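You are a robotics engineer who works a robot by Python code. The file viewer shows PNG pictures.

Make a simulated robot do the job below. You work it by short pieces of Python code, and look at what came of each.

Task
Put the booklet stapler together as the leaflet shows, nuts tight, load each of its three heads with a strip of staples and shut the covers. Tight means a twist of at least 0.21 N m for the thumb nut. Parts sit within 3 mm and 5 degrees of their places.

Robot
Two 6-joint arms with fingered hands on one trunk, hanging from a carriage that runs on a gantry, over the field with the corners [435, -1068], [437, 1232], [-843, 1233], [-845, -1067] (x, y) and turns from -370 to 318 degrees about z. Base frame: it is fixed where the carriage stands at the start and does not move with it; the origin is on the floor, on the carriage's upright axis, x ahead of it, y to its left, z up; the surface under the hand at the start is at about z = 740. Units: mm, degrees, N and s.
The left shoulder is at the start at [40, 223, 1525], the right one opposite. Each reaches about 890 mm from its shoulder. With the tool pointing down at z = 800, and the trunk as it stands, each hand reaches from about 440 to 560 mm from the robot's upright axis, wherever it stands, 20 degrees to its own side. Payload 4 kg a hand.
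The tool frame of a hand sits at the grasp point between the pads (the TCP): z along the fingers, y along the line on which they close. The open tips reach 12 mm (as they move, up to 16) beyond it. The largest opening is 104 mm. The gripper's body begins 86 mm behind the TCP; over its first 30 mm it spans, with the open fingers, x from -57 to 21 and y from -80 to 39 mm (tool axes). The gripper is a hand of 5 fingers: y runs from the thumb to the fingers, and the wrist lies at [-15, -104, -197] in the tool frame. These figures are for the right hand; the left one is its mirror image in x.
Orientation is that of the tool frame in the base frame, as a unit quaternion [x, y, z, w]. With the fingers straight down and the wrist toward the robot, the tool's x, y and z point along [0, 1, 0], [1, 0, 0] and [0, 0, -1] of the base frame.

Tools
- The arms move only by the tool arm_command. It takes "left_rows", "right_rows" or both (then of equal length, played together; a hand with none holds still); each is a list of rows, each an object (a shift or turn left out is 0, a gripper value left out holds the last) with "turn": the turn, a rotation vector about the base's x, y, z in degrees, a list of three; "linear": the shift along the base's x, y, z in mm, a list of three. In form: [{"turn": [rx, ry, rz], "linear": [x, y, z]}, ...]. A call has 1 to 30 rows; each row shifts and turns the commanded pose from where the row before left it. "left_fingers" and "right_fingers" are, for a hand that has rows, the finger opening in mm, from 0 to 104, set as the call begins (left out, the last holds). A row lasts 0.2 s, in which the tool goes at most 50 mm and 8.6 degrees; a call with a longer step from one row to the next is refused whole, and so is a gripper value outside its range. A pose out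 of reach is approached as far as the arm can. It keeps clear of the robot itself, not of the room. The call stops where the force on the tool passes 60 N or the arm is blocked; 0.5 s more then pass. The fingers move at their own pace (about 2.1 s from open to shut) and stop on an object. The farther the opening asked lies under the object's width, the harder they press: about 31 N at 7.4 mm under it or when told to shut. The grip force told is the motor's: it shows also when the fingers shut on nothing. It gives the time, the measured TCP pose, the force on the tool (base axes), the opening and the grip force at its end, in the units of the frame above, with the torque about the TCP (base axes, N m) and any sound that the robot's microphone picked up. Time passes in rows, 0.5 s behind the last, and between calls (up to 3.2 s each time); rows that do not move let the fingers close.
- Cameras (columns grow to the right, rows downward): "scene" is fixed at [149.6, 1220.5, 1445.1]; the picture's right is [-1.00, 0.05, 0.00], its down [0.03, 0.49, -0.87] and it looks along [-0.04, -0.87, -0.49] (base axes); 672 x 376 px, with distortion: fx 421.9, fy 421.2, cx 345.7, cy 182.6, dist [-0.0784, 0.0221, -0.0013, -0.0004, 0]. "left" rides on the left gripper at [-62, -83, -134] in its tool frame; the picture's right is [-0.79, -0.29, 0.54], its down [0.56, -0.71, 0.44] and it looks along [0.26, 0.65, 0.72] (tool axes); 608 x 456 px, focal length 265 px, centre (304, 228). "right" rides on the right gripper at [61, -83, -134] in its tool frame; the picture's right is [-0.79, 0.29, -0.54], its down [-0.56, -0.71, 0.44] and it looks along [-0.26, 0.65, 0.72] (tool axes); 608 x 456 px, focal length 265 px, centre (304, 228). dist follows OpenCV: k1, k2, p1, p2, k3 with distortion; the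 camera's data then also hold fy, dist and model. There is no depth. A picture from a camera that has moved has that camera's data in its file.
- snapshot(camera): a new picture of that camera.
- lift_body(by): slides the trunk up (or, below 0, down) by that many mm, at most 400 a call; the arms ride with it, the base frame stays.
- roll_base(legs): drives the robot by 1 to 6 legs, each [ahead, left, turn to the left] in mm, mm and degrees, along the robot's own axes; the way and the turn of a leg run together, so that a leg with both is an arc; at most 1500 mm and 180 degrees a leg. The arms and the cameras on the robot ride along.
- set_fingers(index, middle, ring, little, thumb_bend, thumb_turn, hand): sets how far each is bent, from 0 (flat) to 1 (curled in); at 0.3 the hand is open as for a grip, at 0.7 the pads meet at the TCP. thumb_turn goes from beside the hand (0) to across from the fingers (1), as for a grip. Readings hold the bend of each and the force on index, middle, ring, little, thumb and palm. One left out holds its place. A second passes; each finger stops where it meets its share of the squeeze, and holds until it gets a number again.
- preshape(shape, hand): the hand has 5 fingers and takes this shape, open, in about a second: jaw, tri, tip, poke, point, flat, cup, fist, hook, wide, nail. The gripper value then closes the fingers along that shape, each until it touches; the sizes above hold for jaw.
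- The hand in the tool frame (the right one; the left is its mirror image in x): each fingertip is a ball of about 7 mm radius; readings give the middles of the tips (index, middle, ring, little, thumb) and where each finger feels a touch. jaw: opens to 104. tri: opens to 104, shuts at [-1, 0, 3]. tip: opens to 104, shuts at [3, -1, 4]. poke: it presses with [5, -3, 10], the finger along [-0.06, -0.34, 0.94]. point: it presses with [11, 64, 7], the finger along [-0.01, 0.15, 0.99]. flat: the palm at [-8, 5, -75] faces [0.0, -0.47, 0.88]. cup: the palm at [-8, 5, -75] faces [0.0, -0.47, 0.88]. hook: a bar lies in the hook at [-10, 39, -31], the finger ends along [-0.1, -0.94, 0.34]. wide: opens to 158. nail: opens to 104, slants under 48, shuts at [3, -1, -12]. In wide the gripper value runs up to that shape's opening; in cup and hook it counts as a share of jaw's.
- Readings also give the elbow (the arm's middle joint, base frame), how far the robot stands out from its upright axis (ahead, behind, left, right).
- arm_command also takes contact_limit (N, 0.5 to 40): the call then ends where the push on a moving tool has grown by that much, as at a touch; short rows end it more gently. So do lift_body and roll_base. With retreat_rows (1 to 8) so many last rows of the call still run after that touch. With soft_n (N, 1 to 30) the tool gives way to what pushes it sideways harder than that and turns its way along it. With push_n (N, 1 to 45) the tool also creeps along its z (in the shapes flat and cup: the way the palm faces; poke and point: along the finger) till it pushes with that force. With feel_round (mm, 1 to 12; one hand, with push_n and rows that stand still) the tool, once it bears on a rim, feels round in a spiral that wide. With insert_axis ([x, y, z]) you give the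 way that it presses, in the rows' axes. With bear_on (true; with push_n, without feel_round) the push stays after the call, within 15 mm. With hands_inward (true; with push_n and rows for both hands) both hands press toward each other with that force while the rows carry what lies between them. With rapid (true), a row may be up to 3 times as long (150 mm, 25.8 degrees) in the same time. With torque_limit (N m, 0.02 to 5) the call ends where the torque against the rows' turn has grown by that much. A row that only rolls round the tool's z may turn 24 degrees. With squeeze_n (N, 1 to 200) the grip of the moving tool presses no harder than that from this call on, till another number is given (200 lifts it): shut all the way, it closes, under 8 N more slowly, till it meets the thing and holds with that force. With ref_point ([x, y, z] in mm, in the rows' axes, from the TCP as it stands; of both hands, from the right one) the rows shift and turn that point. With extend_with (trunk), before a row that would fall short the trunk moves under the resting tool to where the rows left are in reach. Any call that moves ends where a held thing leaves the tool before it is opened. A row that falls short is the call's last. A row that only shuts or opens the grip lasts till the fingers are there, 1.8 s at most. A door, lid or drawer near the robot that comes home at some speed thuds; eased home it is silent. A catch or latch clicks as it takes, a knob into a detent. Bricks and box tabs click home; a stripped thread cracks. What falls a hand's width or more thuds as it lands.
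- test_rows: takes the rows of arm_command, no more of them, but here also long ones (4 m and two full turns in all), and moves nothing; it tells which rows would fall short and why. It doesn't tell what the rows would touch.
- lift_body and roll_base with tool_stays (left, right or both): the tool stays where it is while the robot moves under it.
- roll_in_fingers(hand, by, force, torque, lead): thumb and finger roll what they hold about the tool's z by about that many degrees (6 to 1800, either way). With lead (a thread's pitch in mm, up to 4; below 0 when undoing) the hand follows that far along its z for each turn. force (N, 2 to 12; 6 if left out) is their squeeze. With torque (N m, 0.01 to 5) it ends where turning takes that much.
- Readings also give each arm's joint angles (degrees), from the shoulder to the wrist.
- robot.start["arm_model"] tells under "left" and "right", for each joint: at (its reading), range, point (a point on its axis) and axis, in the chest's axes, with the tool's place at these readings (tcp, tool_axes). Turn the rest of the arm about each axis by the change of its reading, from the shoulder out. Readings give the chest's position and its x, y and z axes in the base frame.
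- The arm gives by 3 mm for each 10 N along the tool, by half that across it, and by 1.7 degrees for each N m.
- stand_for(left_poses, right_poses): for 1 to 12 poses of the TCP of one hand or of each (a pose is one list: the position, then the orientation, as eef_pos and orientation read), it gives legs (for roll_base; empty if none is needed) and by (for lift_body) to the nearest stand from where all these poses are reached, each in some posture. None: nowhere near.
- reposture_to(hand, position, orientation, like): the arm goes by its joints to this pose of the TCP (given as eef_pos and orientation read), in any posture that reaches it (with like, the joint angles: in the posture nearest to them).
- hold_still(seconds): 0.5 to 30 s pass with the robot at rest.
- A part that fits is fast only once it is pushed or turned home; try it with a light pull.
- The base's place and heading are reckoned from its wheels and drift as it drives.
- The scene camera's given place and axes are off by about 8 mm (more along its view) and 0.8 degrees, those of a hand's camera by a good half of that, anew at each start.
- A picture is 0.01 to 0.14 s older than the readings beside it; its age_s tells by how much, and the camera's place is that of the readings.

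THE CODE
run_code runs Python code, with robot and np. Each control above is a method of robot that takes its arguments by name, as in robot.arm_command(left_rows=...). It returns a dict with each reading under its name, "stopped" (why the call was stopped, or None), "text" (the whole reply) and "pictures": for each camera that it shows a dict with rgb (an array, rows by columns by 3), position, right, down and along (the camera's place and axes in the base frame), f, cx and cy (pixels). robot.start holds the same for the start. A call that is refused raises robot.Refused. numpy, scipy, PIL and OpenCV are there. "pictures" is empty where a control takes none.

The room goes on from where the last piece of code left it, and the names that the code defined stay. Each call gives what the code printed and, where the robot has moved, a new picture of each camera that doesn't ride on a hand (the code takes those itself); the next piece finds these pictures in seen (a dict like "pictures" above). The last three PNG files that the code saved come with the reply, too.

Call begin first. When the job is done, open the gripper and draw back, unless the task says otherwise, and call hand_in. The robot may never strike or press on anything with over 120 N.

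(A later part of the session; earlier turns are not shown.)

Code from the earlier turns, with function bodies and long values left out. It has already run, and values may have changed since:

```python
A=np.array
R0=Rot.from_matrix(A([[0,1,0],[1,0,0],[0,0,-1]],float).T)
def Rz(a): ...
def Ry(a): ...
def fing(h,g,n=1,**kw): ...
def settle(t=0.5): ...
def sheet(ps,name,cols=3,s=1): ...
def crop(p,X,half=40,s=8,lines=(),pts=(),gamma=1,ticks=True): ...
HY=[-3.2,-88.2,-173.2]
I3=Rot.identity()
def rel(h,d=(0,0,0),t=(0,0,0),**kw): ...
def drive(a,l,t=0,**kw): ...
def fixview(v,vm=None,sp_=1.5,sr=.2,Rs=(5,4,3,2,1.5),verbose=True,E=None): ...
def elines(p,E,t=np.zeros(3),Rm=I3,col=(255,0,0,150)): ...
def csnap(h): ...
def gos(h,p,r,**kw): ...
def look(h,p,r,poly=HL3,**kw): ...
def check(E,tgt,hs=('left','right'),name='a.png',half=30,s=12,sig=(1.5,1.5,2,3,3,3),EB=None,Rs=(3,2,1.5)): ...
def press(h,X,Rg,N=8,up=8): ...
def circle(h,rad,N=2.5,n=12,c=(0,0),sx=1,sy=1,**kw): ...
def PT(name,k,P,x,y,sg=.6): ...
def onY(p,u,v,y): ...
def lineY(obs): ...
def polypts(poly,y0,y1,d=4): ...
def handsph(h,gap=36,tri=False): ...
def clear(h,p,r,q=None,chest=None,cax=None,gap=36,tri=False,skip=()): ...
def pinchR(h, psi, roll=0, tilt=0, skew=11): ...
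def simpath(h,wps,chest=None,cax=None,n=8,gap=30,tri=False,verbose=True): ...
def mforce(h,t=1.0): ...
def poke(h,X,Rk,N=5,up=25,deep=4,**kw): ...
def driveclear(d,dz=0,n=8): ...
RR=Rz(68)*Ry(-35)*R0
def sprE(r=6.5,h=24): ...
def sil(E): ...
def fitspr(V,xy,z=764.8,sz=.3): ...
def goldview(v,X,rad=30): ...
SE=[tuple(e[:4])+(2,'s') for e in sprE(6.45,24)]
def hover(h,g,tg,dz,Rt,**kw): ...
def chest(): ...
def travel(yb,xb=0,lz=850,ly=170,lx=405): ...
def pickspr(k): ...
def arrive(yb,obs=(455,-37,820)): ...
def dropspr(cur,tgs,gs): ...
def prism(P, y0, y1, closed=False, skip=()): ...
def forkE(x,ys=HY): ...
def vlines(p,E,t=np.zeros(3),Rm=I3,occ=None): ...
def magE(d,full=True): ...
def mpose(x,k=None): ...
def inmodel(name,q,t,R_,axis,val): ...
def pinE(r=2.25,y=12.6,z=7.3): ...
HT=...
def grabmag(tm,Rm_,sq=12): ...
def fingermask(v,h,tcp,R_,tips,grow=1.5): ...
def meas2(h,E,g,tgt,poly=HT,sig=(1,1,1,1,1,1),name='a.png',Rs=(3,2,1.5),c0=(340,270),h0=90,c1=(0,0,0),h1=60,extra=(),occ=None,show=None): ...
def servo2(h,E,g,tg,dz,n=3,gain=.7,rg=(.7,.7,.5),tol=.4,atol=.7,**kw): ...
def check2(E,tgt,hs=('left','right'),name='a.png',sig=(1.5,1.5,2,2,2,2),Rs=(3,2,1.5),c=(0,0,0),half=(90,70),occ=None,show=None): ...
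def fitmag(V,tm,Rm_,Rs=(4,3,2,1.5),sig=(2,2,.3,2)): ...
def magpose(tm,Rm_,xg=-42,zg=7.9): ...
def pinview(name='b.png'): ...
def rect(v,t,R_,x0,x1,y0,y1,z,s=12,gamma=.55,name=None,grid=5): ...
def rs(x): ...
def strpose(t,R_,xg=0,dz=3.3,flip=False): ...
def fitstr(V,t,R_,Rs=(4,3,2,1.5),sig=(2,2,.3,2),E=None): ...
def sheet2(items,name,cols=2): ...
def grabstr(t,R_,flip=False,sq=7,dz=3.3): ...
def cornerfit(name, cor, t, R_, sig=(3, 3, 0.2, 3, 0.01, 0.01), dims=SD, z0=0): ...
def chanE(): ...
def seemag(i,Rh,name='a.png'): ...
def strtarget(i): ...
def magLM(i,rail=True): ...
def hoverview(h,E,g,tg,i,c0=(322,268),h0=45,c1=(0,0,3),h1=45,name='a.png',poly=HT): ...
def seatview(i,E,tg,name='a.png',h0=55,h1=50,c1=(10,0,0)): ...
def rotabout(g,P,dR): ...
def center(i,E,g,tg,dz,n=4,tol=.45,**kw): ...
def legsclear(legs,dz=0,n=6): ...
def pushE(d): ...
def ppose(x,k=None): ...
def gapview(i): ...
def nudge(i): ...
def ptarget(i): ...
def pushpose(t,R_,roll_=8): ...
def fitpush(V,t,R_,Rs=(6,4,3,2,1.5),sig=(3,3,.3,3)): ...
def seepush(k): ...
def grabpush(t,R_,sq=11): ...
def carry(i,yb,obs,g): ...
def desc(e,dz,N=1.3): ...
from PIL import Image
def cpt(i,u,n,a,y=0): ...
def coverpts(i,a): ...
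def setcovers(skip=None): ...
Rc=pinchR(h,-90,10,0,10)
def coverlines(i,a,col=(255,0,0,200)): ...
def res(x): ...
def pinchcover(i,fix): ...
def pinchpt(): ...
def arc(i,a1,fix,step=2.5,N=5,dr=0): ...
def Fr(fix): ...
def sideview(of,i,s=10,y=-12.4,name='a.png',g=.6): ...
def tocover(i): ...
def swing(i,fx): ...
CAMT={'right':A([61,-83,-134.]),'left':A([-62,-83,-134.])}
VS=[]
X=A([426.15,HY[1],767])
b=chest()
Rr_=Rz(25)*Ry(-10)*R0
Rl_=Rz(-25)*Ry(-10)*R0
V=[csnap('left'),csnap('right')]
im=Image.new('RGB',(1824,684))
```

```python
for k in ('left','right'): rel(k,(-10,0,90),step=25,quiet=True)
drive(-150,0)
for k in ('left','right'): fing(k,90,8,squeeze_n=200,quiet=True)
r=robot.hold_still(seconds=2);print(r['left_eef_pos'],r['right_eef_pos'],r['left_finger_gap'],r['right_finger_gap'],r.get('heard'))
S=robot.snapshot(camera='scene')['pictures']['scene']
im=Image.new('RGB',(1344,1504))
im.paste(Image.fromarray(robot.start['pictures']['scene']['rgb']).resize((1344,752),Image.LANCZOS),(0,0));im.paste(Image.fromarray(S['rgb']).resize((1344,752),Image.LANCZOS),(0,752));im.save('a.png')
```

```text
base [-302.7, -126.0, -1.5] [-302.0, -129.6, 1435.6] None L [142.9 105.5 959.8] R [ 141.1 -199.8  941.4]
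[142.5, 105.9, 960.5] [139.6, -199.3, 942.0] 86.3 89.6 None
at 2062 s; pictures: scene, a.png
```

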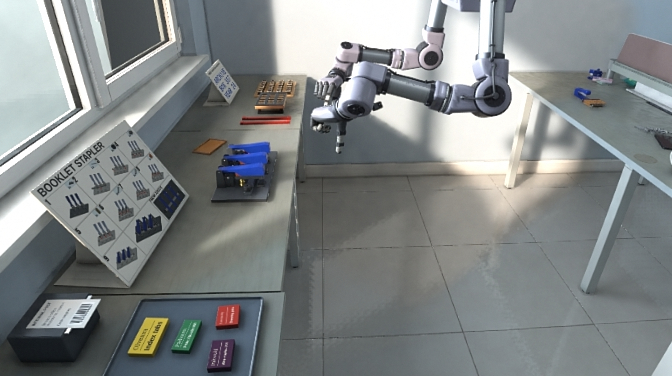

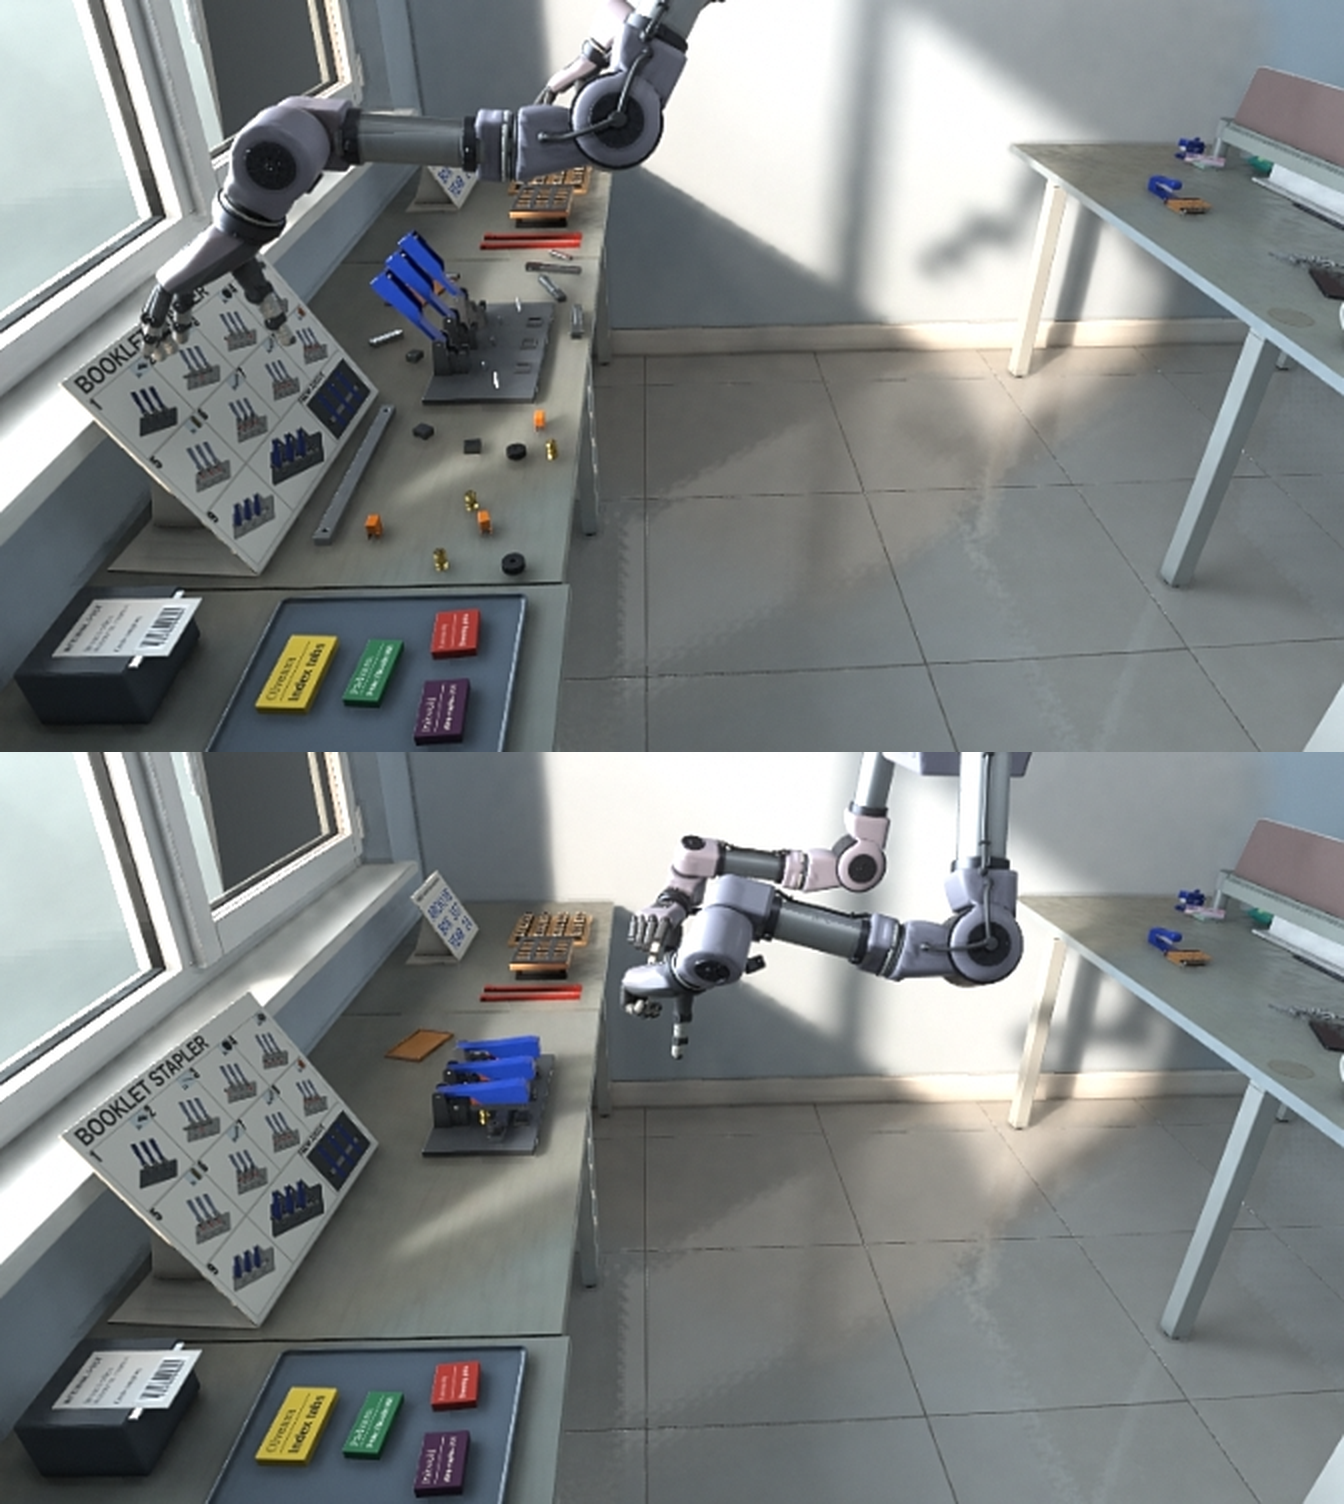

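Request:
hand_in()

```text
Handed in.
```

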